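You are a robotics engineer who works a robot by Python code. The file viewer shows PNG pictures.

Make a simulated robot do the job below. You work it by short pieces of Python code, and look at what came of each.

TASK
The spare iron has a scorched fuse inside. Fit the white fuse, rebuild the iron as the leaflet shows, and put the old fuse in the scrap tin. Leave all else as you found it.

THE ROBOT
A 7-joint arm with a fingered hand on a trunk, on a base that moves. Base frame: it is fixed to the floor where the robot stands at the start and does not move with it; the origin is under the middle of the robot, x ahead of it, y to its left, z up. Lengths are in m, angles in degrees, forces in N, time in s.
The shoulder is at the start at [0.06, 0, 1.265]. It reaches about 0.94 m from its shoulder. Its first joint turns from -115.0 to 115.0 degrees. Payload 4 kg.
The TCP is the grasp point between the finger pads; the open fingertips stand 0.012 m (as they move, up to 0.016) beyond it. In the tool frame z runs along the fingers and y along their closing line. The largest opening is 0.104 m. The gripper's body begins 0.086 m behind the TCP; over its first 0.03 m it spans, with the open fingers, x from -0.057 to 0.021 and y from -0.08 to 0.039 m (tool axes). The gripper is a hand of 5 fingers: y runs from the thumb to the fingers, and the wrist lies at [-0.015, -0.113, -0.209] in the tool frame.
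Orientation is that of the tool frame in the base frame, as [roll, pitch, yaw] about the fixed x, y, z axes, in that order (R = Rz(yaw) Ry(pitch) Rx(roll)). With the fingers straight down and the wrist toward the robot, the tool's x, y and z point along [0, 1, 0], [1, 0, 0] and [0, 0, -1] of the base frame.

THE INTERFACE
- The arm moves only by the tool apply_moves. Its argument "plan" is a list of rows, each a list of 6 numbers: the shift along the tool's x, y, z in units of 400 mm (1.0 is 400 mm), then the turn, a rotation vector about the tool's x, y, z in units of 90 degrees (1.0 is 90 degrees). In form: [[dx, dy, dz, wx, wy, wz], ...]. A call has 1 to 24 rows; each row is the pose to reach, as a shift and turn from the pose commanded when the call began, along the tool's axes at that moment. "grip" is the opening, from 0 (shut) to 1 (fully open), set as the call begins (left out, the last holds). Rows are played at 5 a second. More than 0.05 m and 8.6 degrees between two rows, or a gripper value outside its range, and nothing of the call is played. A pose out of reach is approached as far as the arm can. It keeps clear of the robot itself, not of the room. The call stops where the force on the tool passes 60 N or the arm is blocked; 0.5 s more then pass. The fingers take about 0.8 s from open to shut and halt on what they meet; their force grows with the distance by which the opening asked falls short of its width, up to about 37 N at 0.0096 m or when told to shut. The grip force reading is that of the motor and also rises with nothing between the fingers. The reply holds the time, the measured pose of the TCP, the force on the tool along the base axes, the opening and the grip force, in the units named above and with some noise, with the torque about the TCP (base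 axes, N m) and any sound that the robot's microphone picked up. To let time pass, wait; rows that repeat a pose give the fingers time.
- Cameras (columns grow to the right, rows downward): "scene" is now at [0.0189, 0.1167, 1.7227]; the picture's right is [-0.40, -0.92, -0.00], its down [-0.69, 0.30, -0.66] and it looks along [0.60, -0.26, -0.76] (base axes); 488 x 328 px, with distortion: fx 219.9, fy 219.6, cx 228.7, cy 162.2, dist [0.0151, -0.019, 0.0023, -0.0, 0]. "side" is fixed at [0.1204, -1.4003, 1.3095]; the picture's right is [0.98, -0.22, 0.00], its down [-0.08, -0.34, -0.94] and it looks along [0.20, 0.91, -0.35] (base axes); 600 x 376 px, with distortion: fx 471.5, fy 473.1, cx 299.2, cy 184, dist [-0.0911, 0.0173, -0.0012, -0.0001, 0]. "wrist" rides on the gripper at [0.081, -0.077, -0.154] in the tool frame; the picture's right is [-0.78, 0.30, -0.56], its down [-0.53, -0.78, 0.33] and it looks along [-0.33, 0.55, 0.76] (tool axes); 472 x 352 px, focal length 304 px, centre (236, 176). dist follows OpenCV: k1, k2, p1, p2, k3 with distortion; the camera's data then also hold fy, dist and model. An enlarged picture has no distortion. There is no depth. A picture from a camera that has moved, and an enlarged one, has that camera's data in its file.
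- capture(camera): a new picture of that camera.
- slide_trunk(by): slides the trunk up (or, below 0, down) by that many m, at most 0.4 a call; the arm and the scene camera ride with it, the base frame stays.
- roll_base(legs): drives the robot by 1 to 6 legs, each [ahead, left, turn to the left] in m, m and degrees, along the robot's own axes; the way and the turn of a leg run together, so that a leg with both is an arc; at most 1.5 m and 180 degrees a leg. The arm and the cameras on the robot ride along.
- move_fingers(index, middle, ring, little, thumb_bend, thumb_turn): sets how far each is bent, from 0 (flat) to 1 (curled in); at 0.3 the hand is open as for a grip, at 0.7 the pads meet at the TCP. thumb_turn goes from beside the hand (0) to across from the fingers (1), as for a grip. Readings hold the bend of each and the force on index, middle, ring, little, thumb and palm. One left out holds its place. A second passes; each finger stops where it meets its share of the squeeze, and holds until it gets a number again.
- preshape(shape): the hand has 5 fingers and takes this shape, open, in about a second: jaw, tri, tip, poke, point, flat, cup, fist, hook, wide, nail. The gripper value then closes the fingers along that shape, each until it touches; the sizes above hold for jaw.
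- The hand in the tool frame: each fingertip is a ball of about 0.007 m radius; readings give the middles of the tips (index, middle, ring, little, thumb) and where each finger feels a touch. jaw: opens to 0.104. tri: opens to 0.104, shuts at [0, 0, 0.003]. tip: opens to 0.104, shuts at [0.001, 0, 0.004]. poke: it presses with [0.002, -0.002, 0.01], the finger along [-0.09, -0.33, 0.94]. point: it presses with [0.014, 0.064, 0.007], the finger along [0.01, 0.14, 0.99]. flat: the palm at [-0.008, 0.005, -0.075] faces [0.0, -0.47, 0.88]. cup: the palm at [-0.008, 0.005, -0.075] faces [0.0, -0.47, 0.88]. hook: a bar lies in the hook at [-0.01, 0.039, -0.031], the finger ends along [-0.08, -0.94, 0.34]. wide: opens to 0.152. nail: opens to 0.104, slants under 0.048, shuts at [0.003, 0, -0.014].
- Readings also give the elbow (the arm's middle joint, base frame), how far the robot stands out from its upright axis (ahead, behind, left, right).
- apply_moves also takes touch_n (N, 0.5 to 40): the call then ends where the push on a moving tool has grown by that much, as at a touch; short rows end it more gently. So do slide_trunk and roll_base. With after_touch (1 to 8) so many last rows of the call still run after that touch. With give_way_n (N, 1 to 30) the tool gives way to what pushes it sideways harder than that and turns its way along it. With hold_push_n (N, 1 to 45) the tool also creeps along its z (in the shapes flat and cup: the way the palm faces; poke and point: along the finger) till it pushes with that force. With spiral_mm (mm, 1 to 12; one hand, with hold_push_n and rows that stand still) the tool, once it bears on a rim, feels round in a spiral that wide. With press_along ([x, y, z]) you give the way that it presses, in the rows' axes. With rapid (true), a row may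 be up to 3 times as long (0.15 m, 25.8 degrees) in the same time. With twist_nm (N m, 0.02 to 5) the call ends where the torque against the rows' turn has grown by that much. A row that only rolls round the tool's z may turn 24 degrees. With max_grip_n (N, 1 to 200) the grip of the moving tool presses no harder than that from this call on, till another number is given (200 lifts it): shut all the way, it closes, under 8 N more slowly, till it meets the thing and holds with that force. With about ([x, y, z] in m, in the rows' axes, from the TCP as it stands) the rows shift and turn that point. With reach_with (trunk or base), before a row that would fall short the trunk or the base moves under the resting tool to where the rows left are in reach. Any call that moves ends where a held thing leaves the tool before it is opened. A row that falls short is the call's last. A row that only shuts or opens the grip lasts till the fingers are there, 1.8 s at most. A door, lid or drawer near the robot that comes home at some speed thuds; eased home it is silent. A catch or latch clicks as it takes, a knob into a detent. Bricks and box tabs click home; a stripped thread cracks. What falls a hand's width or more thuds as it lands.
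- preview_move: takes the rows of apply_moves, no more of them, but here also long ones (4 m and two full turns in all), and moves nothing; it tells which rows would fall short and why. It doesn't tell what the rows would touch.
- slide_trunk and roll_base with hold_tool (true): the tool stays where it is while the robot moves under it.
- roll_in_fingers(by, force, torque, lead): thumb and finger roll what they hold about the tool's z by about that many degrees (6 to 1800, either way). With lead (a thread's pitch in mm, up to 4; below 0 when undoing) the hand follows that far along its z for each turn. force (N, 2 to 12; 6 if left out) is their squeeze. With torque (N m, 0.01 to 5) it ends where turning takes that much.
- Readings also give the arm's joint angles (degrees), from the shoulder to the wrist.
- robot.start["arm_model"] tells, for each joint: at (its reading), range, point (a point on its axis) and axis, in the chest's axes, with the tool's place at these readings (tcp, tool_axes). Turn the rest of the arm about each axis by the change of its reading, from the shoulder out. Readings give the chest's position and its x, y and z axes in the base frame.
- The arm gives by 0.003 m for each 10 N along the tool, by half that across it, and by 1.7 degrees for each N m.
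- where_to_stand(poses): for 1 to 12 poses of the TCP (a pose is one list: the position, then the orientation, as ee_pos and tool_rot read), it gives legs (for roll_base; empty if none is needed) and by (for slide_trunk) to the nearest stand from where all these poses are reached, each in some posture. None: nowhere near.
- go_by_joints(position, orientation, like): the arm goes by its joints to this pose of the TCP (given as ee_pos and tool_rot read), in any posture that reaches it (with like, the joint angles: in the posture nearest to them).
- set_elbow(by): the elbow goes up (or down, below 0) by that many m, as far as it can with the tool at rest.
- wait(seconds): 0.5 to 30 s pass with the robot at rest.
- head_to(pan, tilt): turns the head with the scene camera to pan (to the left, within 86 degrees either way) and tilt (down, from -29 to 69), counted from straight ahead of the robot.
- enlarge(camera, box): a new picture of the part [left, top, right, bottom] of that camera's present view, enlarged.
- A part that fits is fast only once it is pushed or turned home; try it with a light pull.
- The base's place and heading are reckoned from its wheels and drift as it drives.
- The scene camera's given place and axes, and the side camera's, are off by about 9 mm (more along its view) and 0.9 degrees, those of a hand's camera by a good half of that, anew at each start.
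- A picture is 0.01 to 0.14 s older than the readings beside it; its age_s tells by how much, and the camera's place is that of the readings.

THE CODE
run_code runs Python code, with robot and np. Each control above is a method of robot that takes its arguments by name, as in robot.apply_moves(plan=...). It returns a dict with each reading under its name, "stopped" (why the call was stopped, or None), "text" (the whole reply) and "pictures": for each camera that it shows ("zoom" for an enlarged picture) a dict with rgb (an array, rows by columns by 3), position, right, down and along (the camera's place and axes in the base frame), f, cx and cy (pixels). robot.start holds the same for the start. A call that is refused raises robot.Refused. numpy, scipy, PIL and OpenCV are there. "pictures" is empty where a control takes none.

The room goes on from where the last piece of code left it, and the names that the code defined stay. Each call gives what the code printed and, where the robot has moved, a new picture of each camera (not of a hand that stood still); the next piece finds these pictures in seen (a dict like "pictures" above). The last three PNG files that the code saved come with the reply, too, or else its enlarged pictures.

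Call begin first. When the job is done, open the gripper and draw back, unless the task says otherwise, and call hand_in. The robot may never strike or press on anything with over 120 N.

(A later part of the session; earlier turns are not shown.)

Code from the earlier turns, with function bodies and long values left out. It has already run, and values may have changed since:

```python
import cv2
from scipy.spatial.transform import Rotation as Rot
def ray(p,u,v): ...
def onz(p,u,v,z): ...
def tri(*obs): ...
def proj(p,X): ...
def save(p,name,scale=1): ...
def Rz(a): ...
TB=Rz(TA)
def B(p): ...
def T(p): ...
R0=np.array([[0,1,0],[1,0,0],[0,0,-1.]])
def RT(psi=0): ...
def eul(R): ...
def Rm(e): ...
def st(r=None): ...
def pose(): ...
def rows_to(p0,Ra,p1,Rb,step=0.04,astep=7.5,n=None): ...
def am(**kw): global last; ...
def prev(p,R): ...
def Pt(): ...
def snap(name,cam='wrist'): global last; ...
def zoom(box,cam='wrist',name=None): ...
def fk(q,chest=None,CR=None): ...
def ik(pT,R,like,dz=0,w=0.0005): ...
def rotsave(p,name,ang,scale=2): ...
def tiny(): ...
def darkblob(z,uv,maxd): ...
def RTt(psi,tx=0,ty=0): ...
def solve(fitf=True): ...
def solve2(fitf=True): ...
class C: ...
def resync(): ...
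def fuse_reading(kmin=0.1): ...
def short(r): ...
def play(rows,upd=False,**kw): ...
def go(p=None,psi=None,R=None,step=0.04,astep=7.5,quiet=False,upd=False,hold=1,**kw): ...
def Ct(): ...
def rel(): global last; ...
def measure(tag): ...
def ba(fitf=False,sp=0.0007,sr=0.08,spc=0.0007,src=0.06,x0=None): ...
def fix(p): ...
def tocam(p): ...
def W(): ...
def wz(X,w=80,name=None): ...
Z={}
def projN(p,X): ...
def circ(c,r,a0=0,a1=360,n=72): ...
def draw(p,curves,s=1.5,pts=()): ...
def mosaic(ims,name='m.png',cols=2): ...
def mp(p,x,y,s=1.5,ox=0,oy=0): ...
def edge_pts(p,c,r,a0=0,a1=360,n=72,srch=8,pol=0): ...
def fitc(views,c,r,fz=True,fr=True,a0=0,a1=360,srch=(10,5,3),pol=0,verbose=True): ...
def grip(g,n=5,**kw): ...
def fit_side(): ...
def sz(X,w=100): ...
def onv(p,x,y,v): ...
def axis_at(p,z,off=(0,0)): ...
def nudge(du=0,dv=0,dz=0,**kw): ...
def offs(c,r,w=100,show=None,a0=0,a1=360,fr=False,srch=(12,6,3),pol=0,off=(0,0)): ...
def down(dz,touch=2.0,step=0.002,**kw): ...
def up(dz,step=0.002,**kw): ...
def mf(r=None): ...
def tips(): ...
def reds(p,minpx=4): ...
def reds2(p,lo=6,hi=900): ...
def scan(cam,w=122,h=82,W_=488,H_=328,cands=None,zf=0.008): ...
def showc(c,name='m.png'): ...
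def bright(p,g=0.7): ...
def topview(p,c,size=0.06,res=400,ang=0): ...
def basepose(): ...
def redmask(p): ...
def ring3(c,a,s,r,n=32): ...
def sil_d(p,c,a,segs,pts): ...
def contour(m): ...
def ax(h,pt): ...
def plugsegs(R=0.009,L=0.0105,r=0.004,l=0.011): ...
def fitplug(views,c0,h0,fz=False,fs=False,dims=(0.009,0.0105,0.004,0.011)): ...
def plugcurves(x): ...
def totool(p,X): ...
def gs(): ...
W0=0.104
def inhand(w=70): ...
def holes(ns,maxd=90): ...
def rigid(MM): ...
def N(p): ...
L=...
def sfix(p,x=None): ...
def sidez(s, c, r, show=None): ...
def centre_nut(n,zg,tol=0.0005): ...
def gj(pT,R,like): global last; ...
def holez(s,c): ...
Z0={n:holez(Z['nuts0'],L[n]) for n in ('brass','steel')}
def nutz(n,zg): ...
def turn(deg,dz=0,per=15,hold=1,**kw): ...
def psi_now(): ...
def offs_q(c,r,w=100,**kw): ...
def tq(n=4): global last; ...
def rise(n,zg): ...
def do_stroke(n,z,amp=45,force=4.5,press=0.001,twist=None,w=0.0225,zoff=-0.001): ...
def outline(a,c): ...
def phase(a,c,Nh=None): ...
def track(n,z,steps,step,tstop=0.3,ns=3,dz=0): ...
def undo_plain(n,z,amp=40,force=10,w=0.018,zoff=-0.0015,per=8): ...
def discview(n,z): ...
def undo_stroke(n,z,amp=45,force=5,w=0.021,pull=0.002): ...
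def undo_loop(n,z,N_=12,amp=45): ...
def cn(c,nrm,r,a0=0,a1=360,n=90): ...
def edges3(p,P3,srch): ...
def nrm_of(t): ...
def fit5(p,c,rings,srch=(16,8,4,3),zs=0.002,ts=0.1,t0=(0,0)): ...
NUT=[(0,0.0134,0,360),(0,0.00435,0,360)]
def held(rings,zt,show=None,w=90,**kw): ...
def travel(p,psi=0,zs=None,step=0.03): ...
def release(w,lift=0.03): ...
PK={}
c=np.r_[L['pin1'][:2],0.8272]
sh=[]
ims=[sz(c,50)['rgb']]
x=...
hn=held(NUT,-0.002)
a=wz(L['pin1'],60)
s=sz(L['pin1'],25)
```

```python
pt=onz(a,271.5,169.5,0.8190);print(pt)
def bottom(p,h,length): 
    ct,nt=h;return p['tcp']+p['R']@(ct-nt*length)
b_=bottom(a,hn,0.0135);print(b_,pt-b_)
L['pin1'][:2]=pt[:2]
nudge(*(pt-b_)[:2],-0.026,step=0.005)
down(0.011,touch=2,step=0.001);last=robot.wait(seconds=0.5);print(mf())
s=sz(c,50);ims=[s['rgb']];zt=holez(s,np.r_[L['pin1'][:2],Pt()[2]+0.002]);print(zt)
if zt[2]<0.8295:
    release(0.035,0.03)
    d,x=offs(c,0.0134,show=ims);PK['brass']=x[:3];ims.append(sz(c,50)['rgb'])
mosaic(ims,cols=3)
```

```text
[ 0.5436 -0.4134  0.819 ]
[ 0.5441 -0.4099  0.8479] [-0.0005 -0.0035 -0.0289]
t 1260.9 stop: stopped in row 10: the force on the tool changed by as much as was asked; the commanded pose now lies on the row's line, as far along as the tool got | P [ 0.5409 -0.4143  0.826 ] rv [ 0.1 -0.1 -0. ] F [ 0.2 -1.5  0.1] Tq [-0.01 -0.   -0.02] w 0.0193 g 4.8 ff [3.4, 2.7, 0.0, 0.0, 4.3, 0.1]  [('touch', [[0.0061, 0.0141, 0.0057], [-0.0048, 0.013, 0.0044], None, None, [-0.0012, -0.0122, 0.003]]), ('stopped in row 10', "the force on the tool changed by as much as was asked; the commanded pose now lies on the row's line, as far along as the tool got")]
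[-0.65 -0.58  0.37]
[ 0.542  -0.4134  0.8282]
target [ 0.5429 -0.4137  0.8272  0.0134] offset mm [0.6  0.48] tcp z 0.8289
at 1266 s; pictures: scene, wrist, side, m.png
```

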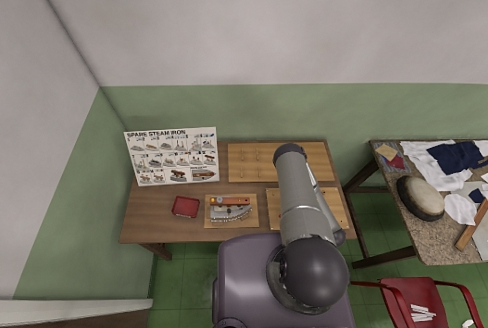

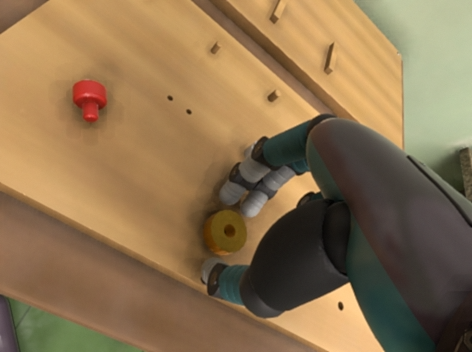

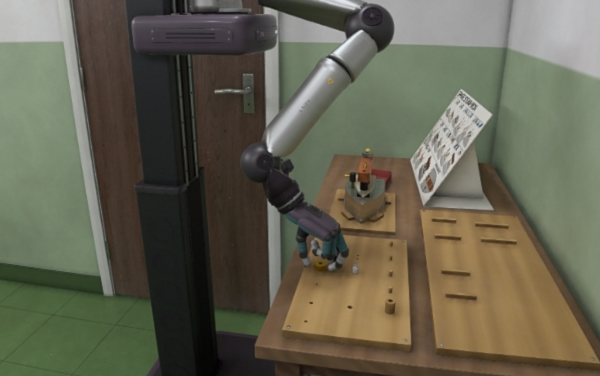

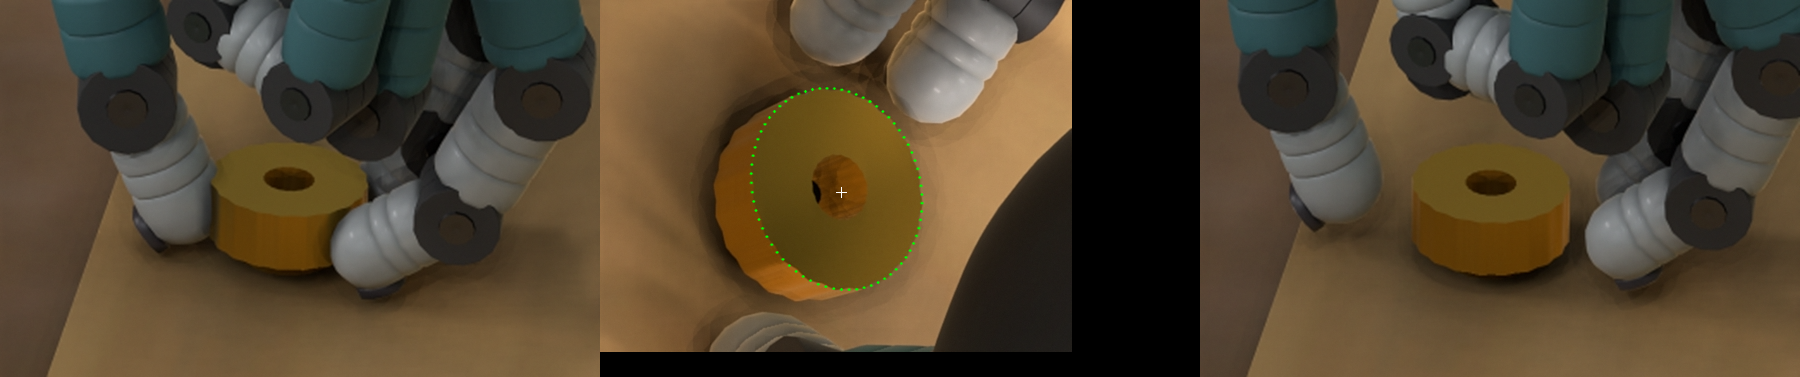

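```python
print(last['stopped'],last.get('heard'))
_play=play
def play(rows,upd=False,**kw):
    r=_play(rows,upd=upd,**kw)
    if r['stopped'] and 'as much as was asked' not in r['stopped']: print('STOP',r['stopped'][:90])
    if r.get('heard'): print('HEARD',r['heard'])
    return r
def st(r=None):
    r=r or last
    R=TB.T@Rm(r['tool_rot'])@R0.T
    print('t',r['t'],(r['stopped'] or '')[:34],'| P',T(r['ee_pos']),'rv',Rot.from_matrix(R).as_rotvec(degrees=True).round(1),'F',T(r['contact_force']).round(1),'w',r['grip_width'],'ff',r['finger forces'],[(k,r[k]) for k in r if 'out of reach' in k])
def gs(): print('w',last['grip_width'],'ff',last['finger forces'],'F',mf(),tips())
def release(w,lift=0.03):
    play([[0]*6]*3,max_grip_n=1.5)
    grip(w/W0,n=5);z1=Ct()[2]+lift
    for k in range(3):
        if z1-Ct()[2]>0.002: up(z1-Ct()[2],step=0.005)
up(0.03,step=0.005);st()
d,x=offs(c,0.0134);PK['brass']=x[:3]
travel((0.60,-0.2,1.0),0,zs=1.0);print(last['joint angles'])
travel((*L['steel'][:2],0.97),0,zs=1.0);print(last['joint angles'])
z=0.9496;c=np.r_[L['steel'][:2],z];d,x=offs(c,0.0134)
mosaic([wz(c,130)['rgb']])
```

```text
stopped in row 3: the held thing left the tool; the commanded pose is now the measured one None
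t 1267.6  | P [ 0.5415 -0.415   0.8597] rv [ 0.1  0.  -0. ] F [ 0.4  0.9 -0.2] w 0.0352 ff [0.1, 0.1, 0.0, 0.0, 0.1, 0.1] []
target [ 0.5431 -0.4144  0.8272  0.0134] offset mm [ 0.88 -0.19] tcp z 0.8597
[-30.3, 76.6, -25.3, 132.5, -7.2, -61.8, 36.6]
[-55.7, 73.3, -14.7, 119.3, 25.2, -38.1, 30.7]
target [ 0.6102 -0.0179  0.9496  0.0134] offset mm [-1.3   0.93] tcp z 0.9697
at 1278 s; pictures: scene, wrist, side, m.png
```

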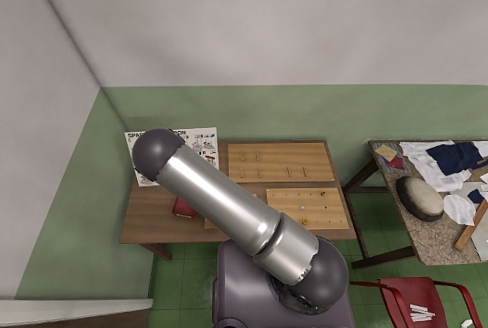

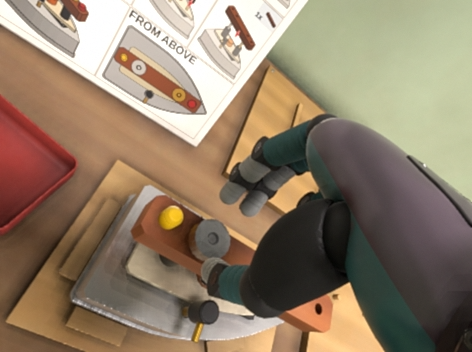

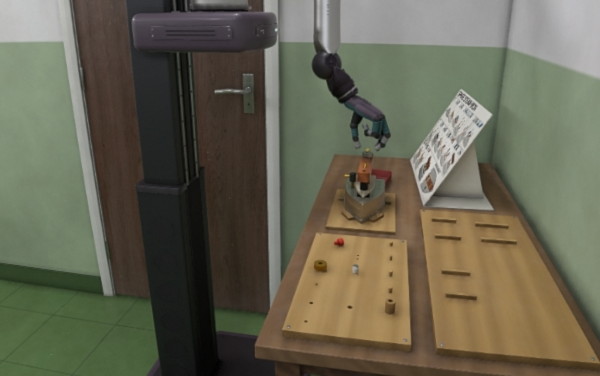

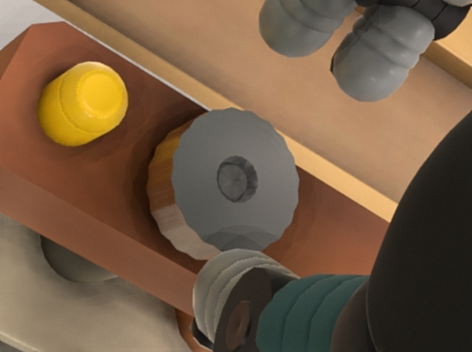

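```python
go(None,25,upd=True,quiet=True)
d,x=offs_q(c,0.0134);nudge(d[0],d[1],0.9482-Ct()[2],step=0.005)
d,x=offs_q(c,0.0134);print(d,Pt());nudge(d[0]*0.7,d[1]*0.7,0.9482-(Ct()[2]+Pt()[2])/2)
grip(0.014/W0,n=7,max_grip_n=17);gs()
im=[wz(c,130)['rgb']]
track('steel',z,11,-6,tstop=0.155,ns=4)
print(rise('steel',z));mosaic(im+[wz(c,130)['rgb']])
```

```text
[ 0.0009 -0.0004] [ 0.6098 -0.0186  0.9469]
w 0.0202 ff [7.6, 7.1, 0.0, 0.0, 15.4, 0.0] F [-1.56 -0.13 -0.03] [[7.9, 15.4, 4.2], [-9.4, 16.6, 2.6], [0.1, -17.7, 2.9]]
hand -6 nut -1.4 amp 0.16 Tz 0.092 F [-2.8   0.74  0.07] ff 9.0 5.0 14.9 
hand -12 nut -4.3 amp 0.14 Tz 0.128 F [-2.89  1.05 -0.3 ] ff 10.1 4.7 15.2 
hand -18 nut -9.7 amp 0.13 Tz 0.168 F [-0.96  0.75  1.58] ff 11.3 5.4 16.2 
(np.float64(0.9494709303767558), np.float64(-0.08), np.float64(0.26))
at 1290 s; pictures: scene, wrist, side, m.png
```

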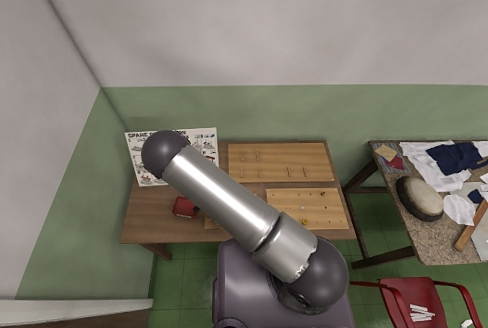

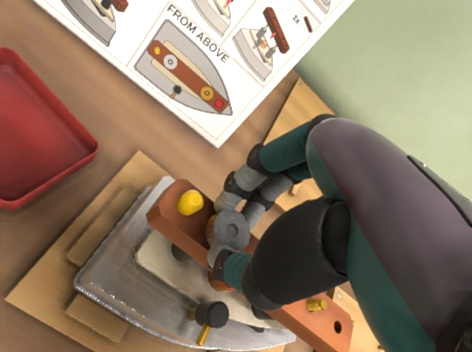

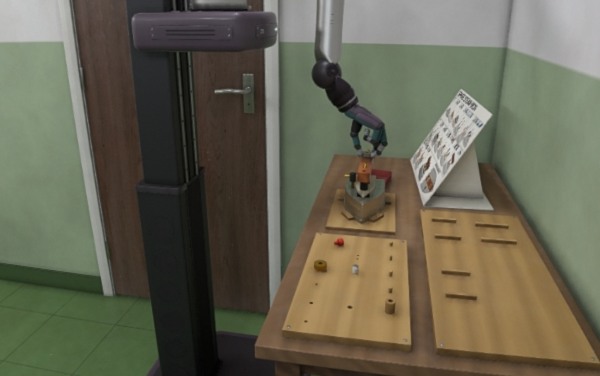

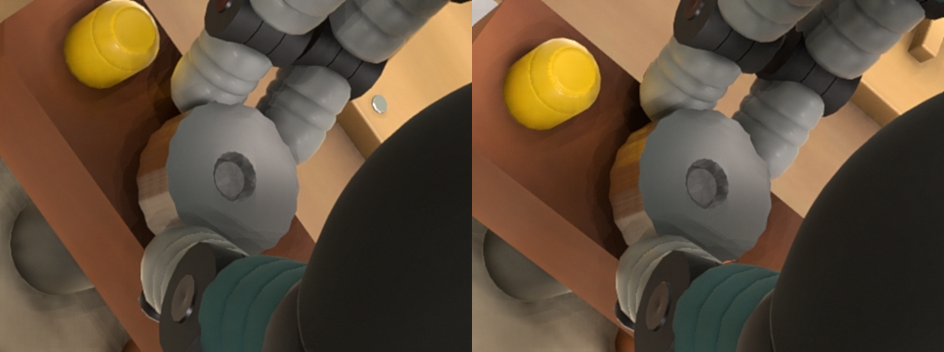

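```python
track('steel',z,3,6,tstop=0.3,ns=3)
grip(0.035/W0,n=4)
def undo_plain(n,z,lo=-45,hi=27,force=10,w=0.016,zoff=-0.0015):
    go(None,lo,quiet=True,upd=True)
    d,x=offs_q(np.r_[L[n][:2],z],0.0134);dz=(z+zoff)-Ct()[2]
    nudge(d[0]*0.7,d[1]*0.7,dz)
    grip(w/W0,n=6,max_grip_n=force)
    r=turn(hi-lo,dz=(hi-lo)/360*0.00125,hold=3);f0=mf();t_=tq(3)
    zn,ri,du=rise(n,z);print('F',f0,'Tz',t_[2],'rise',ri,'du',du)
    grip(0.034/W0,n=4);return zn
z=undo_plain('steel',z,force=17,w=0.014)
for k in range(4): z=undo_plain('steel',z)
go(None,0,quiet=True);up(0.02,step=0.007)
a,x=Z['disc_steel'];mosaic([topview(a,x[:3],0.015,300),discview('steel',z)])
```

```text
hand 6 nut 0.3 amp 0.14 Tz 0.1 F [-2.51 -1.24  1.77] ff 11.8 5.9 15.9 
hand 12 nut 2.1 amp 0.11 Tz -0.07 F [-1.56 -2.42  0.15] ff 7.9 8.8 14.5 
hand 18 nut 7.2 amp 0.11 Tz -0.16 F [ 0.04 -2.94  0.19] ff 7.7 10.1 15.2 
F [-2.77  1.12  0.19] Tz -0.05 rise 0.07 du 0.23
F [-0.25  1.37  0.05] Tz -0.027 rise 0.27 du 0.2
F [-1.32 -0.41  0.05] Tz 0.0 rise 0.52 du 0.22
F [-1.08  3.02  0.47] Tz -0.02 rise 0.72 du 0.25
F [-4.04  5.91  0.34] Tz 0.027 rise 1.02 du -0.73
at 1357 s; pictures: scene, wrist, side, m.png
```

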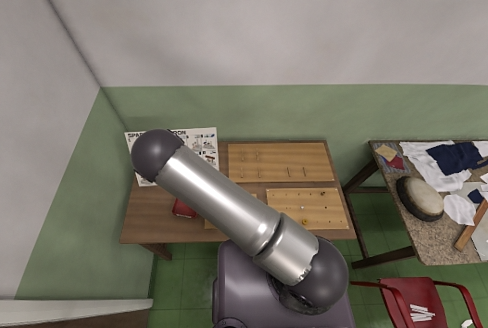

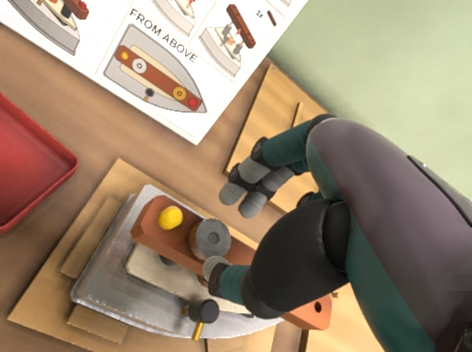

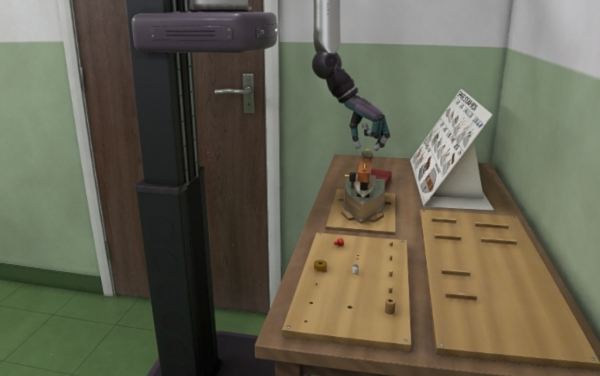

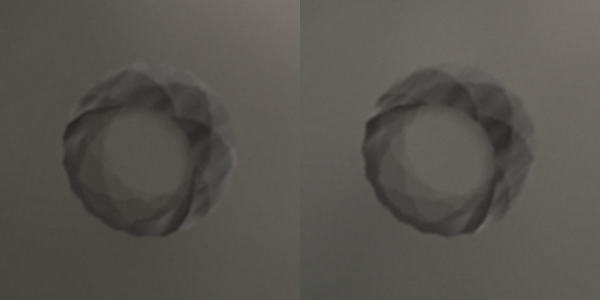

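```python
print(rise('steel',z))
def relax(tol=1.2,k=0.0003,n=3,zk=True):
    global last
    for i in range(n):
        if 'mean force' not in last: last=robot.wait(seconds=0.5)
        f=mf()
        if np.linalg.norm(f[:2])<tol and (not zk or abs(f[2])<1.5): break
        nudge(f[0]*k,f[1]*k,f[2]*k if zk else 0,hold=3)
def do_plain(n,z,lo=-45,hi=27,force=6,w=0.0175,zoff=-0.0015,pitch=0.001):
    go(None,hi,quiet=True,upd=True)
    d,x=offs_q(np.r_[L[n][:2],z],0.0134);dz=(z+zoff)-Ct()[2]
    nudge(d[0]*0.7,d[1]*0.7,dz)
    grip(w/W0,n=6,max_grip_n=force)
    r=turn(lo-hi,dz=-(hi-lo)/360*pitch,hold=3);f0=mf();t_=tq(3)
    zn,ri,du=rise(n,z);print('F',f0,'Tz',t_[2],'rise',ri,'du',du)
    grip(0.034/W0,n=4);return zn
c=np.r_[L['steel'][:2],z];d,x=offs(c,0.0134);nudge(d[0],d[1],z-0.0015-Ct()[2],step=0.005)
for k in range(5):
    z=do_plain('steel',z)
    if z-Z0['steel'][2]<0.0002: break
def track(n,z,steps,step,tstop=0.3,ns=3):
    c=np.r_[L[n][:2],z];ph=phase(wz(c,80),c,20)[1];tot=0;hand=0;out=[]
    for k in range(steps):
        r=turn(step,hold=3);hand+=step;h=last.get('heard');relax(2.0,n=1);t_=tq(ns)
        am_,p2=phase(wz(c,80),c,20);d=(p2-ph-step/2+9)%18-9+step/2;tot+=d;ph=p2
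        out.append('%d/%.0f:%.3f(%.1f)'%(hand,tot,t_[2],np.linalg.norm(mf()[:2])))
        if abs(t_[2])>tstop or r['stopped'] or h: break
    print('hand/nut:Tz(F)',' '.join(out));return t_[2]
def firm(n,z,psi,force=19,w=0.013):
    go(None,psi,upd=True,quiet=True);c=np.r_[L[n][:2],z]
    d,x=offs_q(c,0.0134);nudge(d[0]*0.7,d[1]*0.7,z-0.0014-(Ct()[2]+Pt()[2])/2)
    grip(w/W0,n=7,max_grip_n=force);relax();gs()
firm('steel',z,27)
t_=track('steel',z,12,-6,tstop=0.2,ns=4);print(rise('steel',z));tiny()
```

```text
(np.float64(0.9505965468088637), np.float64(1.04), np.float64(-0.73))
target [ 0.6095 -0.0178  0.9506  0.0134] offset mm [-1.06  0.81] tcp z 0.97
F [-1.25 -0.72 -0.09] Tz 0.013 rise 0.83 du -0.77
F [-3.44 -3.15  0.46] Tz 0.013 rise 0.63 du -0.71
F [-1.93 -1.22  1.13] Tz 0.02 rise 0.38 du -0.97
F [-3.   -1.62  1.38] Tz 0.06 rise 0.18 du -0.74
w 0.0185 ff [4.1, 8.3, 0.0, 0.0, 12.8, 0.0] F [-1.34  0.32  0.33] [[7.9, 14.8, 3.1], [-9.4, 15.9, 3.5], [0.5, -18.5, 2.2]]
hand/nut:Tz(F) -6/-2:0.022(2.9) -12/-11:0.055(1.2) -18/-14:0.038(0.2) -24/-19:0.057(0.5) -30/-26:0.075(1.4) -36/-32:0.073(1.0) -42/-36:0.057(2.7) -48/-44:0.115(0.6) -54/-49:0.065(0.7) -60/-53:0.108(2.9) -66/-59:0.128(1.1) -72/-65:0.128(2.3)
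(np.float64(0.9495607579053185), np.float64(0.01), np.float64(-0.69))
at 1443 s; pictures: scene, wrist, side, t.png
```

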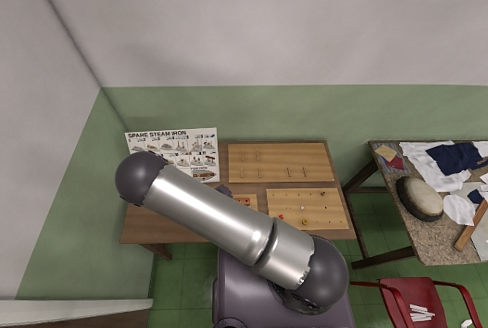

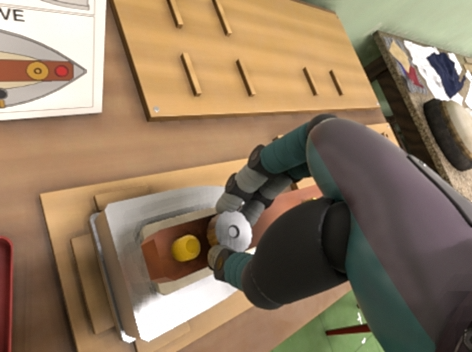

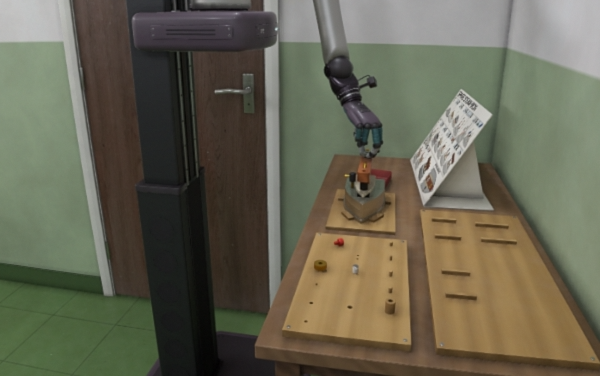

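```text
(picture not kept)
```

```python
grip(0.034/W0,n=4);go(None,0,upd=True,quiet=True);print(last['joint angles'],T(last['elbow']))
up(0.02,step=0.007)
def elbow_up():
    global last
    last=robot.set_elbow(by=0.15);print('elbow',last['joint angles'],T(last['elbow']).round(2),last['stopped'] or '');resync()
elbow_up()
z=0.9495;c=np.r_[L['steel'][:2],z];go(np.r_[L['steel'][:2],0.969],20,upd=True,quiet=True);d,x=offs(c,0.0134);nudge(d[0],d[1],z-0.0015-Ct()[2],step=0.005)
firm('steel',z,27,force=21,w=0.012)
t_=track('steel',z,12,-5,tstop=0.2,ns=5);print(rise('steel',z));gs();tiny()
```

```text
[-57.8, 77.3, -15.6, 116.6, 25.0, -37.6, 33.5] [0.4705 0.0835 1.4859]
elbow [-40.8, 71.4, -1.0, 119.1, 32.0, -44.9, 10.6] [0.54 0.01 1.52] 
target [ 0.6097 -0.0182  0.9495  0.0134] offset mm [-1.4  -0.58] tcp z 0.9694
w 0.0186 ff [9.5, 9.8, 0.1, 0.1, 18.1, 0.0] F [ 0.1  -0.24 -0.09] [[7.7, 15.0, 3.7], [-7.8, 14.3, 2.9], [1.0, -17.8, 2.7]]
hand/nut:Tz(F) -5/-2:0.092(0.4) -10/-5:0.132(2.5) -15/-10:0.130(0.9) -20/-16:0.150(0.4) -25/-19:0.160(0.5) -30/-23:0.160(1.7) -35/-29:0.168(1.9) -40/-35:0.174(2.3) -45/-36:0.188(1.0) -50/-42:0.210(0.4)
(np.float64(0.949538652967435), np.float64(-0.01), np.float64(-0.56))
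w 0.0174 ff [9.8, 10.0, 0.1, 0.0, 19.4, 0.0] F [-0.42  0.12  0.21] [[9.5, 15.4, 4.0], [-8.1, 14.2, 2.2], [0.7, -17.5, 2.2]]
at 1490 s; pictures: scene, wrist, side, t.png
```

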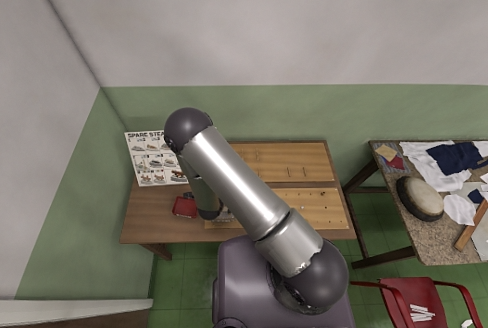

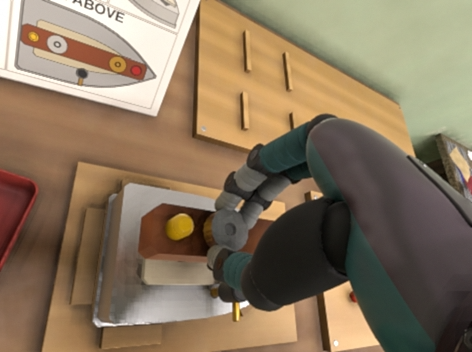

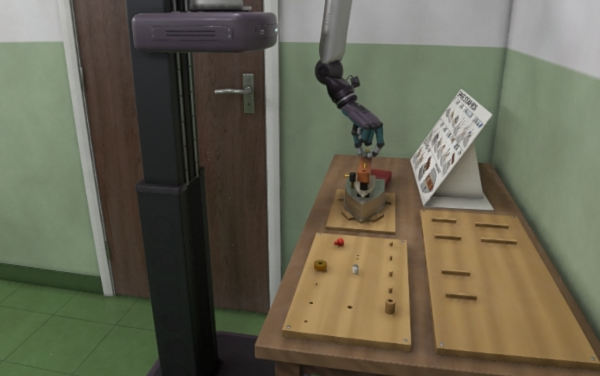

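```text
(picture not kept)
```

```python
for k in range(1):
    c=np.r_[L['steel'][:2],z];ph=phase(wz(c,80),c,20)[1];tot=0;out=[]
    for j in range(8):
        r=turn(6,hold=3);t_=tq(3);am_,p2=phase(wz(c,80),c,20);d=(p2-ph-3+9)%18-9+3;tot+=d;ph=p2;out.append('%d/%.0f:%.3f(%.1f)'%(6*j+6,tot,t_[2],np.linalg.norm(mf()[:2])))
    print(' '.join(out))
grip(0.034/W0,n=4)
z=undo_plain('steel',z,force=14,w=0.015)
for k in range(3): z=undo_plain('steel',z,force=6,w=0.0175)
go(None,0,quiet=True);up(0.02,step=0.007)
a,x=Z['disc_steel'];mosaic([topview(a,x[:3],0.015,300),discview('steel',z)])
```

```text
6/-0:0.093(2.6) 12/1:-0.067(1.3) 18/2:-0.147(0.8) 24/12:-0.157(1.3) 30/20:-0.123(1.6) 36/23:-0.137(3.8) 42/28:-0.140(4.2) 48/34:-0.130(4.0)
F [-0.24 -0.48  0.14] Tz -0.057 rise 0.16 du -0.69
F [-0.5   2.84 -0.21] Tz -0.04 rise 0.29 du -0.68
F [ 0.17 -0.27 -0.12] Tz -0.023 rise 0.56 du -0.69
F [-1.21  2.76 -0.34] Tz -0.043 rise 0.77 du -0.67
at 1554 s; pictures: scene, wrist, side, m.png
```

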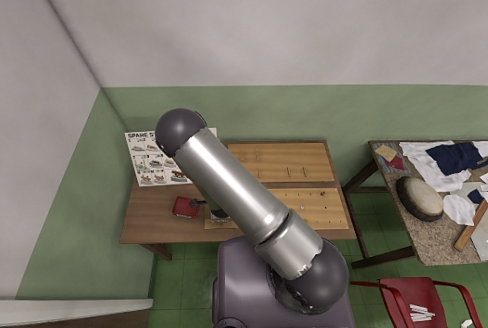

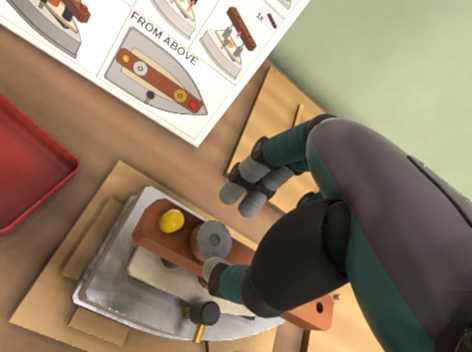

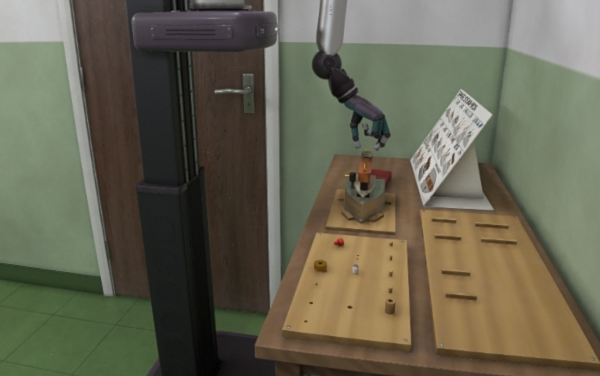

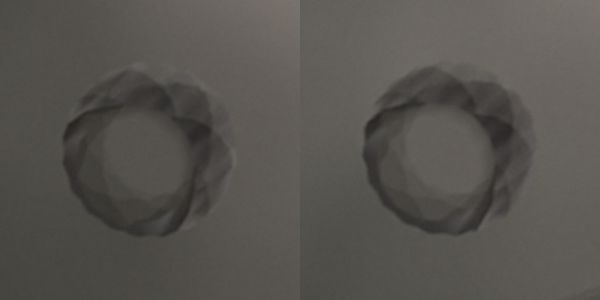

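```python
elbow_up()
c=np.r_[L['steel'][:2],z];go(np.r_[L['steel'][:2],0.970],20,upd=True,quiet=True);d,x=offs(c,0.0134);nudge(d[0],d[1],z-0.0015-Ct()[2],step=0.005)
for k in range(5):
    z=do_plain('steel',z)
    if z-Z0['steel'][2]<0.00022: break
z=0.9496
firm('steel',z,27,force=21,w=0.012)
t_=track('steel',z,10,-7,tstop=0.2,ns=3);print(rise('steel',z))
grip(0.034/W0,n=4)
firm('steel',z,27,force=27,w=0.009)
t_=track('steel',z,14,-5,tstop=0.255,ns=5);print(rise('steel',z));gs();mosaic([wz(c,130)['rgb']])
```

```text
elbow [-46.2, 71.7, -6.2, 119.1, 29.7, -42.1, 17.8] [0.52 0.03 1.52] 
target [ 0.6098 -0.0165  0.9503  0.0134] offset mm [-0.77 -0.28] tcp z 0.9697
F [-0.03 -0.07  0.32] Tz 0.017 rise 0.54 du -0.63
F [-2.06 -1.47 -0.02] Tz 0.027 rise 0.32 du -0.86
F [-1.24 -0.08  0.92] Tz 0.067 rise 0.13 du -0.54
w 0.0188 ff [10.1, 7.9, 0.0, 0.0, 17.6, 0.0] F [ 0.02  0.69 -0.24] [[9.9, 15.6, 3.4], [-8.8, 15.2, 3.0], [-0.1, -17.3, 2.8]]
hand/nut:Tz(F) -7/-7:0.067(0.7) -14/-13:0.083(0.8) -21/-19:0.080(0.7) -28/-25:0.063(2.6) -35/-34:0.113(0.6) -42/-39:0.103(1.0) -49/-45:0.107(2.3) -56/-52:0.150(0.5) -63/-59:0.147(0.6) -70/-66:0.160(1.2)
(np.float64(0.9495882451165542), np.float64(0.04), np.float64(-0.93))
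w 0.0177 ff [12.4, 15.0, 0.0, 0.0, 24.8, 0.0] F [-0.81 -0.71  0.04] [[9.2, 16.6, 2.7], [-7.5, 16.2, 2.9], [1.0, -15.5, 2.8]]
hand/nut:Tz(F) -5/-1:0.074(3.1) -10/-4:0.148(3.0) -15/-9:0.166(0.3) -20/-12:0.180(1.1) -25/-23:0.030(3.0) -30/-23:0.126(0.7) -35/-25:0.222(0.5) -40/-30:0.210(0.8) -45/-36:0.222(0.9) -50/-41:0.260(2.5)
(np.float64(0.9495152435010963), np.float64(-0.04), np.float64(-0.42))
w 0.017 ff [19.0, 11.1, 0.0, 0.0, 24.0, 0.1] F [-0.31  2.44  0.09] [[10.5, 14.6, 2.4], [-9.3, 15.3, 3.3], [0.5, -16.0, 2.4]]
at 1656 s; pictures: scene, wrist, side, m.png
```

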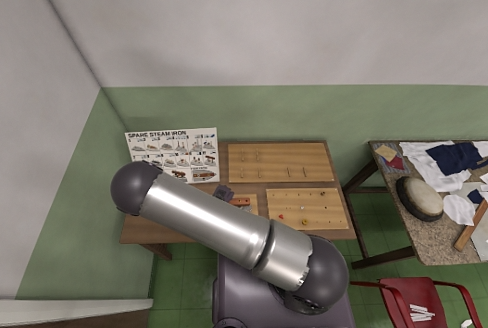

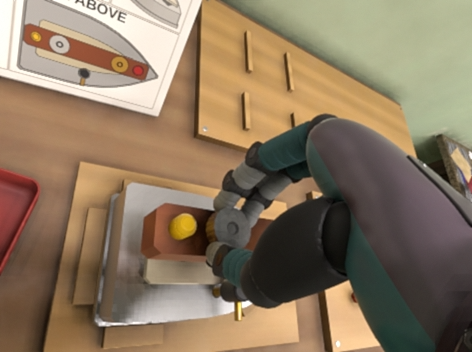

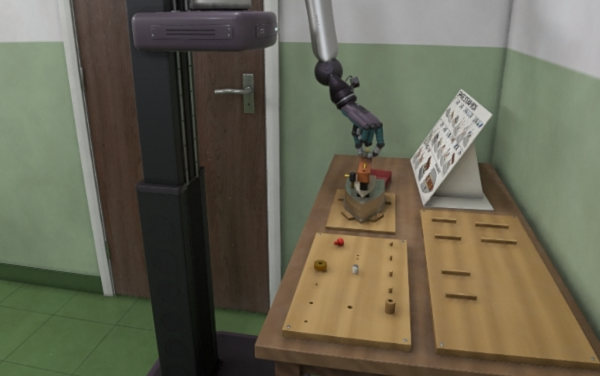

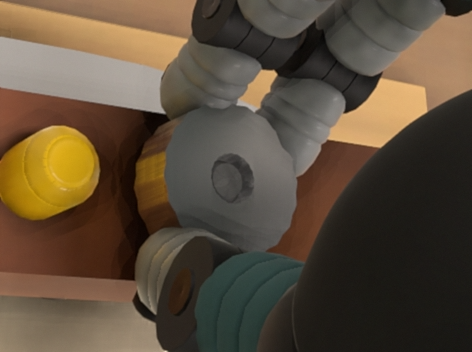

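```python
c=np.r_[L['steel'][:2],z];ph=phase(wz(c,80),c,20)[1];tot=0;out=[]
for j in range(8):
    r=turn(6,hold=3);t_=tq(3);am_,p2=phase(wz(c,80),c,20);d=(p2-ph-3+9)%18-9+3;tot+=d;ph=p2;out.append('%d/%.0f:%.3f(%.1f)'%(6*j+6,tot,t_[2],np.linalg.norm(mf()[:2])))
print(' '.join(out))
grip(0.034/W0,n=4)
z=undo_plain('steel',z,force=19,w=0.013)
z=undo_plain('steel',z,force=10,w=0.016)
for k in range(2): z=undo_plain('steel',z,force=6,w=0.0175)
go(None,0,quiet=True);up(0.02,step=0.007)
a,x=Z['disc_steel'];mosaic([topview(a,x[:3],0.015,300),discview('steel',z)]);print(last['joint angles'])
```

```text
6/1:0.127(2.7) 12/2:-0.043(1.7) 18/5:-0.180(1.3) 24/15:-0.183(0.9) 30/11:-0.123(1.7) 36/16:-0.087(2.9) 42/16:-0.137(1.2) 48/22:-0.110(2.0)
F [-0.17 -1.44  0.08] Tz -0.06 rise 0.15 du -0.5
F [-2.98 -0.86  0.41] Tz 0.003 rise 0.35 du -0.43
F [ 1.77 -0.62  1.29] Tz -0.033 rise 0.54 du -0.52
F [-1.3   1.4   1.04] Tz -0.017 rise 0.76 du -0.47
[-56.9, 71.7, -15.8, 120.4, 24.6, -37.0, 31.8]
at 1721 s; pictures: scene, wrist, side, m.png
```

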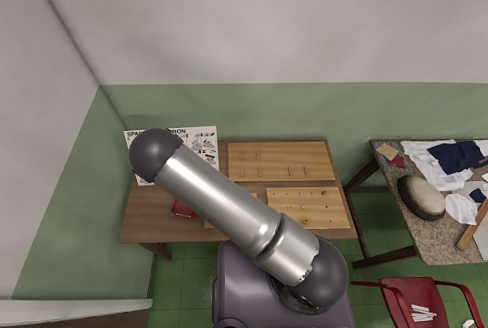

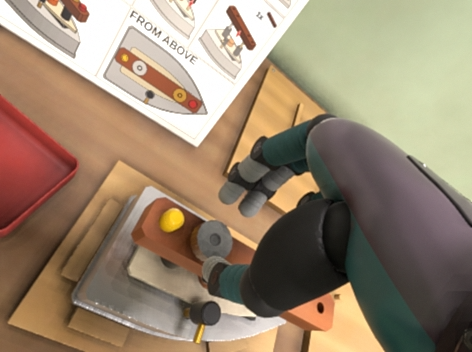

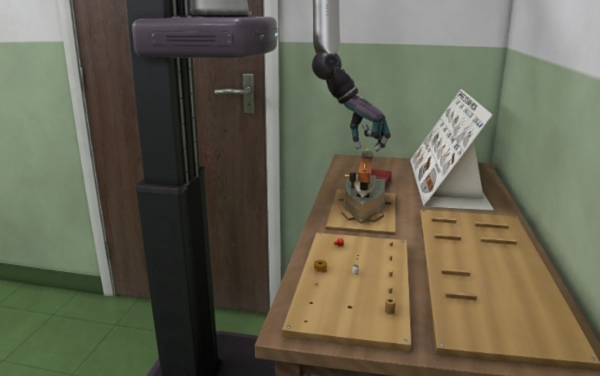

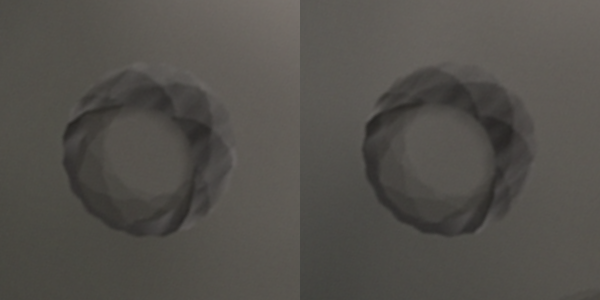

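```python
up(0.04,step=0.02)
s=sz((0.61,-0.07,0.94),50);s0=Z['nuts0']
a_=s0['rgb'].astype(int);b_=s['rgb'].astype(int)
s1=sz((0.614,-0.06,0.88),100)
mosaic([s0['rgb'],s['rgb'],np.clip(np.abs(a_-b_)*4,0,255).astype(np.uint8),s1['rgb']])
```

```text
at 1722 s; pictures: scene, wrist, side, m.png
```

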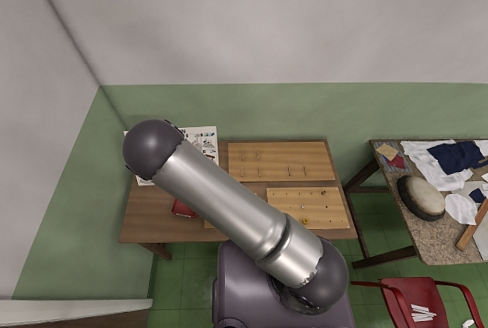

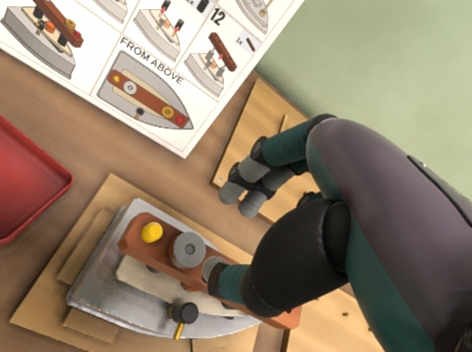

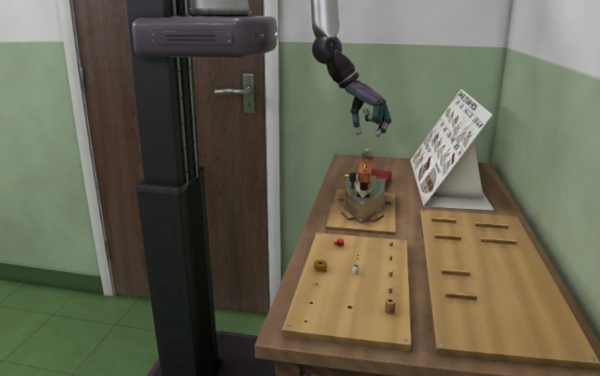

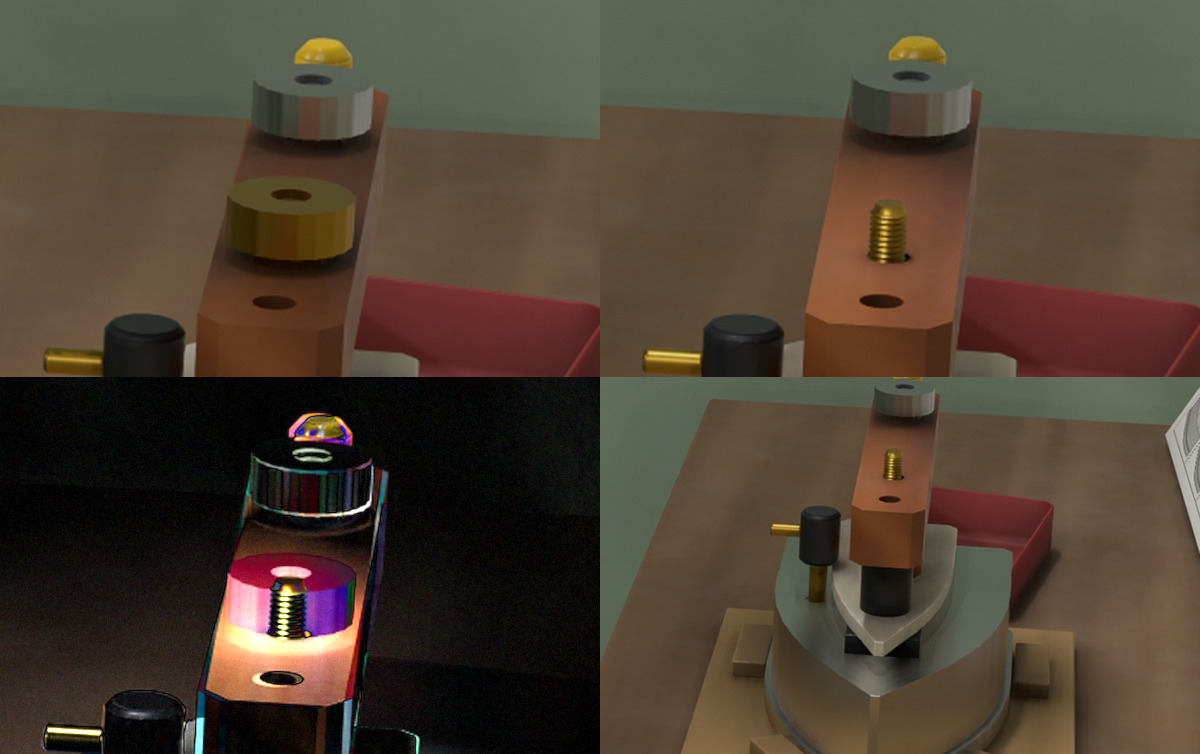

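```python
elbow_up()
z=0.9503;c=np.r_[L['steel'][:2],z];go(np.r_[L['steel'][:2],0.970],20,upd=True,quiet=True);d,x=offs(c,0.0134);nudge(d[0],d[1],z-0.0015-Ct()[2],step=0.005)
def snug(n,z,tstop):
    for k in range(5):
        z=do_plain(n,z)
        if z-Z0[n][2]<0.00022: break
    z=0.9496
    firm(n,z,27,force=21,w=0.012)
    t_=track(n,z,10,-7,tstop=0.19,ns=3)
    for k in range(2):
        grip(0.034/W0,n=4);firm(n,z,27,force=27,w=0.009)
        t_=track(n,z,13,-5,tstop=tstop,ns=4);print(rise(n,z))
        if t_>tstop: break
    return z
z=snug('steel',z,0.245)
grip(0.034/W0,n=4);firm('steel',z,-42,force=27,w=0.009)
def setforce(ft,k=0.0003,n=6):
    for i in range(n):
        e=mf()-np.array(ft)
        if np.linalg.norm(e)<1.2: break
        nudge(*(np.clip(e*k,-0.0012,0.0012)),hold=3)
    print('force',mf())
setforce((-2,7.5,0))
r=turn(66,per=22,hold=3);print(mf(),tq(3),rise('steel',z))
relax();grip(0.034/W0,n=4)
z=undo_plain('steel',z,force=17,w=0.014)
for k in range(2): z=undo_plain('steel',z,force=7,w=0.017)
go(None,0,quiet=True);up(0.02,step=0.007)
a,x=Z['disc_steel'];mosaic([topview(a,x[:3],0.015,300),discview('steel',z)]);print(last['joint angles'])
```

```text
elbow [-41.3, 62.0, -1.9, 124.7, 33.5, -41.6, 8.7] [0.52 0.   1.56] 
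target [ 0.6087 -0.0174  0.9503  0.0134] offset mm [ 0.06 -0.48] tcp z 0.97
F [-0.27  0.32  0.59] Tz 0.03 rise 0.54 du -0.67
F [-2.37 -0.68 -0.07] Tz 0.027 rise 0.32 du -0.7
F [-0.5   0.11  0.26] Tz 0.057 rise 0.14 du -0.4
w 0.0178 ff [9.2, 8.8, 0.0, 0.1, 18.0, 0.1] F [-0.49 -0.58  0.04] [[7.5, 15.5, 3.6], [-9.1, 15.7, 2.9], [-0.8, -17.1, 3.3]]
hand/nut:Tz(F) -7/-4:0.080(0.9) -14/-12:0.093(0.5) -21/-19:0.097(0.4) -28/-25:0.090(0.7) -35/-32:0.117(1.4) -42/-38:0.127(1.3) -49/-44:0.133(0.4) -56/-51:0.153(0.4) -63/-59:0.147(1.2) -70/-65:0.163(1.5)
w 0.0202 ff [6.2, 8.6, 0.0, 0.0, 14.8, 0.0] F [-0.67  0.19 -0.08] [[9.2, 15.7, 3.3], [-9.2, 17.1, 2.7], [0.6, -15.9, 2.3]]
hand/nut:Tz(F) -5/0:0.038(0.4) -10/-1:0.153(2.6) -15/-8:0.175(0.5) -20/-12:0.182(1.2) -25/-16:0.200(0.9) -30/-22:0.183(0.8) -35/-27:0.152(1.0) -40/-27:0.218(2.7) -45/-34:0.225(2.6) -50/-39:0.225(1.8) -55/-43:0.240(1.4) -60/-47:0.255(2.0)
(np.float64(0.9495143854888589), np.float64(-0.04), np.float64(-0.21))
w 0.0148 ff [12.6, 8.9, 0.1, 0.0, 22.2, 0.1] F [-0.54 -0.26  0.19] [[8.8, 15.7, 3.6], [-8.8, 14.8, 3.1], [-1.4, -16.6, 3.0]]
force [-3.19  6.95 -0.05]
[-2.21  4.88  0.  ] [ 0.012 -0.046 -0.11 ] (np.float64(0.9495103920328047), np.float64(-0.04), np.float64(0.05))
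F [ 3.07 -2.29  0.26] Tz -0.043 rise 0.11 du -0.04
F [2.06 0.48 0.19] Tz -0.03 rise 0.31 du -0.04
F [-0.99  0.94 -0.01] Tz -0.023 rise 0.55 du 0.05
[-46.1, 69.6, -6.2, 120.5, 29.9, -41.7, 17.1]
at 1879 s; pictures: scene, wrist, side, m.png
```

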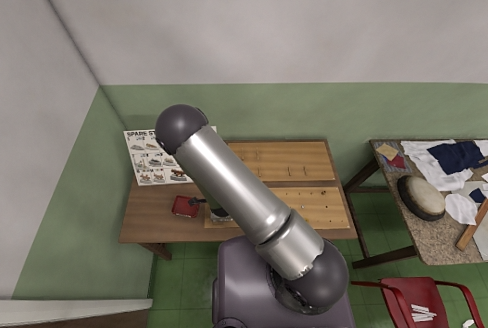

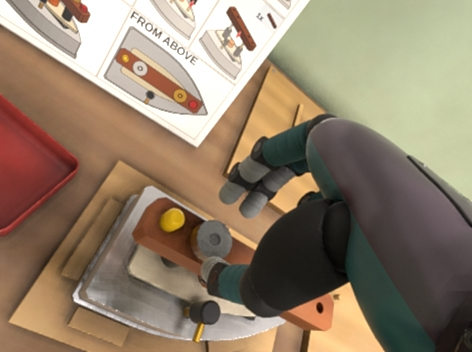

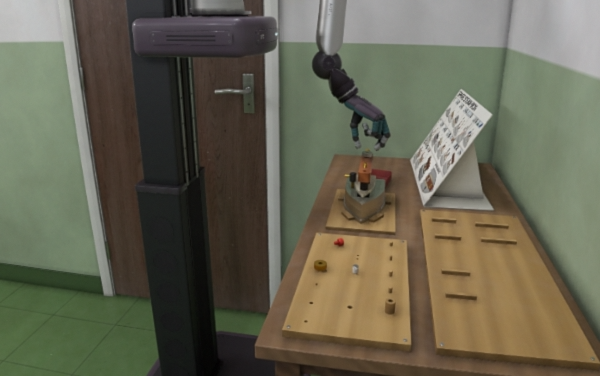

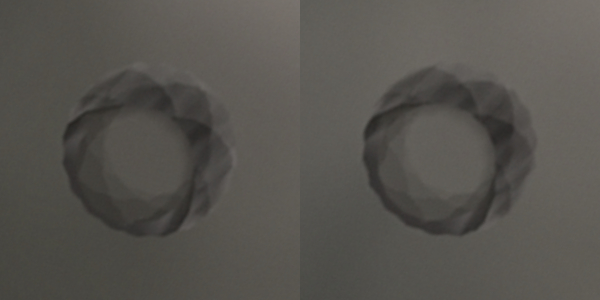

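```python
def disc_shift(n,z):
    v=discview(n,z);a,x=Z['disc_'+n];r_=topview(a,x[:3],0.015,300)
    def g(im):
        im=im.astype(np.float32).sum(2);return cv2.GaussianBlur(im,(0,0),1.5)-cv2.GaussianBlur(im,(0,0),8)
    A,B_=g(r_),g(v);m=cv2.matchTemplate(B_[80:200,90:230],A[96:160,120:212],cv2.TM_CCOEFF_NORMED);j,i=np.unravel_index(m.argmax(),m.shape)
    print('disc shift px',i+90-120,j+80-96,round(float(m.max()),2));return v,r_
def approach(n,z):
    elbow_up();c=np.r_[L[n][:2],z];go(np.r_[L[n][:2],z+0.02],20,upd=True,quiet=True);d,x=offs_q(c,0.0134);nudge(d[0],d[1],z-0.0015-Ct()[2],step=0.005)
def track2(n,steps,step,tstop,ft,ns=4):
    out=[]
    for k in range(steps):
        r=turn(step,hold=3);h=last.get('heard')
        e=mf()-np.array(ft)
        if np.linalg.norm(e)>2.2: nudge(*(np.clip(e*0.0003,-0.001,0.001)),hold=3)
        t_=tq(ns);out.append('%.3f(%.0f)'%(t_[2],mf()[2]))
        if abs(t_[2])>tstop or r['stopped'] or h: break
    print('Tz(Fz)',' '.join(out));return t_[2]
z=0.9501;approach('steel',z)
for k in range(5):
    z=do_plain('steel',z)
    if z-Z0['steel'][2]<0.00022: break
z=0.9496
firm('steel',z,27,force=21,w=0.012);track2('steel',7,-10,0.19,(0,0,0),2)
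grip(0.034/W0,n=4);firm('steel',z,27,force=29,w=0.008);setforce((0,0,-5))
t_=track2('steel',14,-5,0.265,(0,0,-5));print(rise('steel',z))
relax();grip(0.034/W0,n=4)
firm('steel',z+0.001,-42,force=29,w=0.008);setforce((0,0,17),n=8)
track2('steel',8,6,0.4,(0,0,17),3);gs();im=wz(np.r_[L['steel'][:2],z],110)['rgb']
relax(n=6);grip(0.034/W0,n=4)
z=undo_plain('steel',z,force=19,w=0.013)
z=undo_plain('steel',z,force=10,w=0.016)
z=undo_plain('steel',z,force=7,w=0.017)
go(None,0,quiet=True);up(0.02,step=0.007)
v,r_=disc_shift('steel',z); mosaic([r_,v,im],cols=3); print(last['joint angles'])
```

```text
elbow [-46.1, 69.5, -6.2, 120.6, 29.8, -41.7, 17.1] [0.52 0.04 1.53] 
F [0.36 0.34 0.22] Tz -0.003 rise 0.31 du -0.17
F [-1.24 -0.54  1.4 ] Tz 0.057 rise 0.12 du -0.02
w 0.0195 ff [7.0, 10.4, 0.1, 0.1, 18.3, 0.0] F [-1.35 -0.18  0.01] [[8.6, 14.8, 2.9], [-9.0, 16.0, 3.8], [-1.3, -16.8, 1.5]]
Tz(Fz) 0.060(0) 0.080(0) 0.055(0) 0.100(0) 0.120(-0) 0.125(-0) 0.155(-0)
w 0.0158 ff [14.7, 13.1, 0.0, 0.0, 26.7, 0.0] F [ 0.71 -1.5  -0.23] [[9.6, 14.6, 3.9], [-7.3, 14.6, 3.5], [0.6, -17.6, 1.9]]
force [ 0.33  1.04 -6.48]
Tz(Fz) 0.015(-7) 0.052(-4) 0.038(-7) 0.030(-5) 0.118(-4) 0.155(-4) 0.162(-3) 0.185(-6) 0.200(-4) 0.195(-4) 0.222(-5) 0.235(-4) 0.230(-5) 0.218(-5)
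(np.float64(0.9495833922592805), np.float64(0.03), np.float64(-3.01))
w 0.0146 ff [14.1, 12.7, 0.1, 0.0, 25.1, 0.1] F [-0.54 -0.2   0.11] [[8.1, 14.5, 4.4], [-10.0, 13.2, 2.7], [-0.6, -17.2, 3.4]]
force [-0.59 -0.81 16.94]
Tz(Fz) -0.047(15) -0.047(15) -0.057(15) -0.020(16) 0.000(17) -0.090(17) -0.097(22) -0.087(20)
w 0.0096 ff [6.8, 0.6, 0.0, 0.0, 4.9, 0.1] F [ 2.76 -5.41 19.59] [[10.2, 15.7, 5.2], [-8.9, 7.3, 2.6], [-3.8, -11.0, 2.4]]
F [-3.1  3.9  0.7] Tz -0.057 rise 0.03 du 0.27
F [-1.56  4.21 -0.03] Tz -0.03 rise 0.19 du 0.25
F [-0.59  1.6   1.08] Tz -0.02 rise 0.45 du 0.28
disc shift px 4 0 0.86
[-57.4, 71.8, -16.3, 120.4, 24.1, -36.4, 32.5]
at 2065 s; pictures: scene, wrist, side, m.png
```

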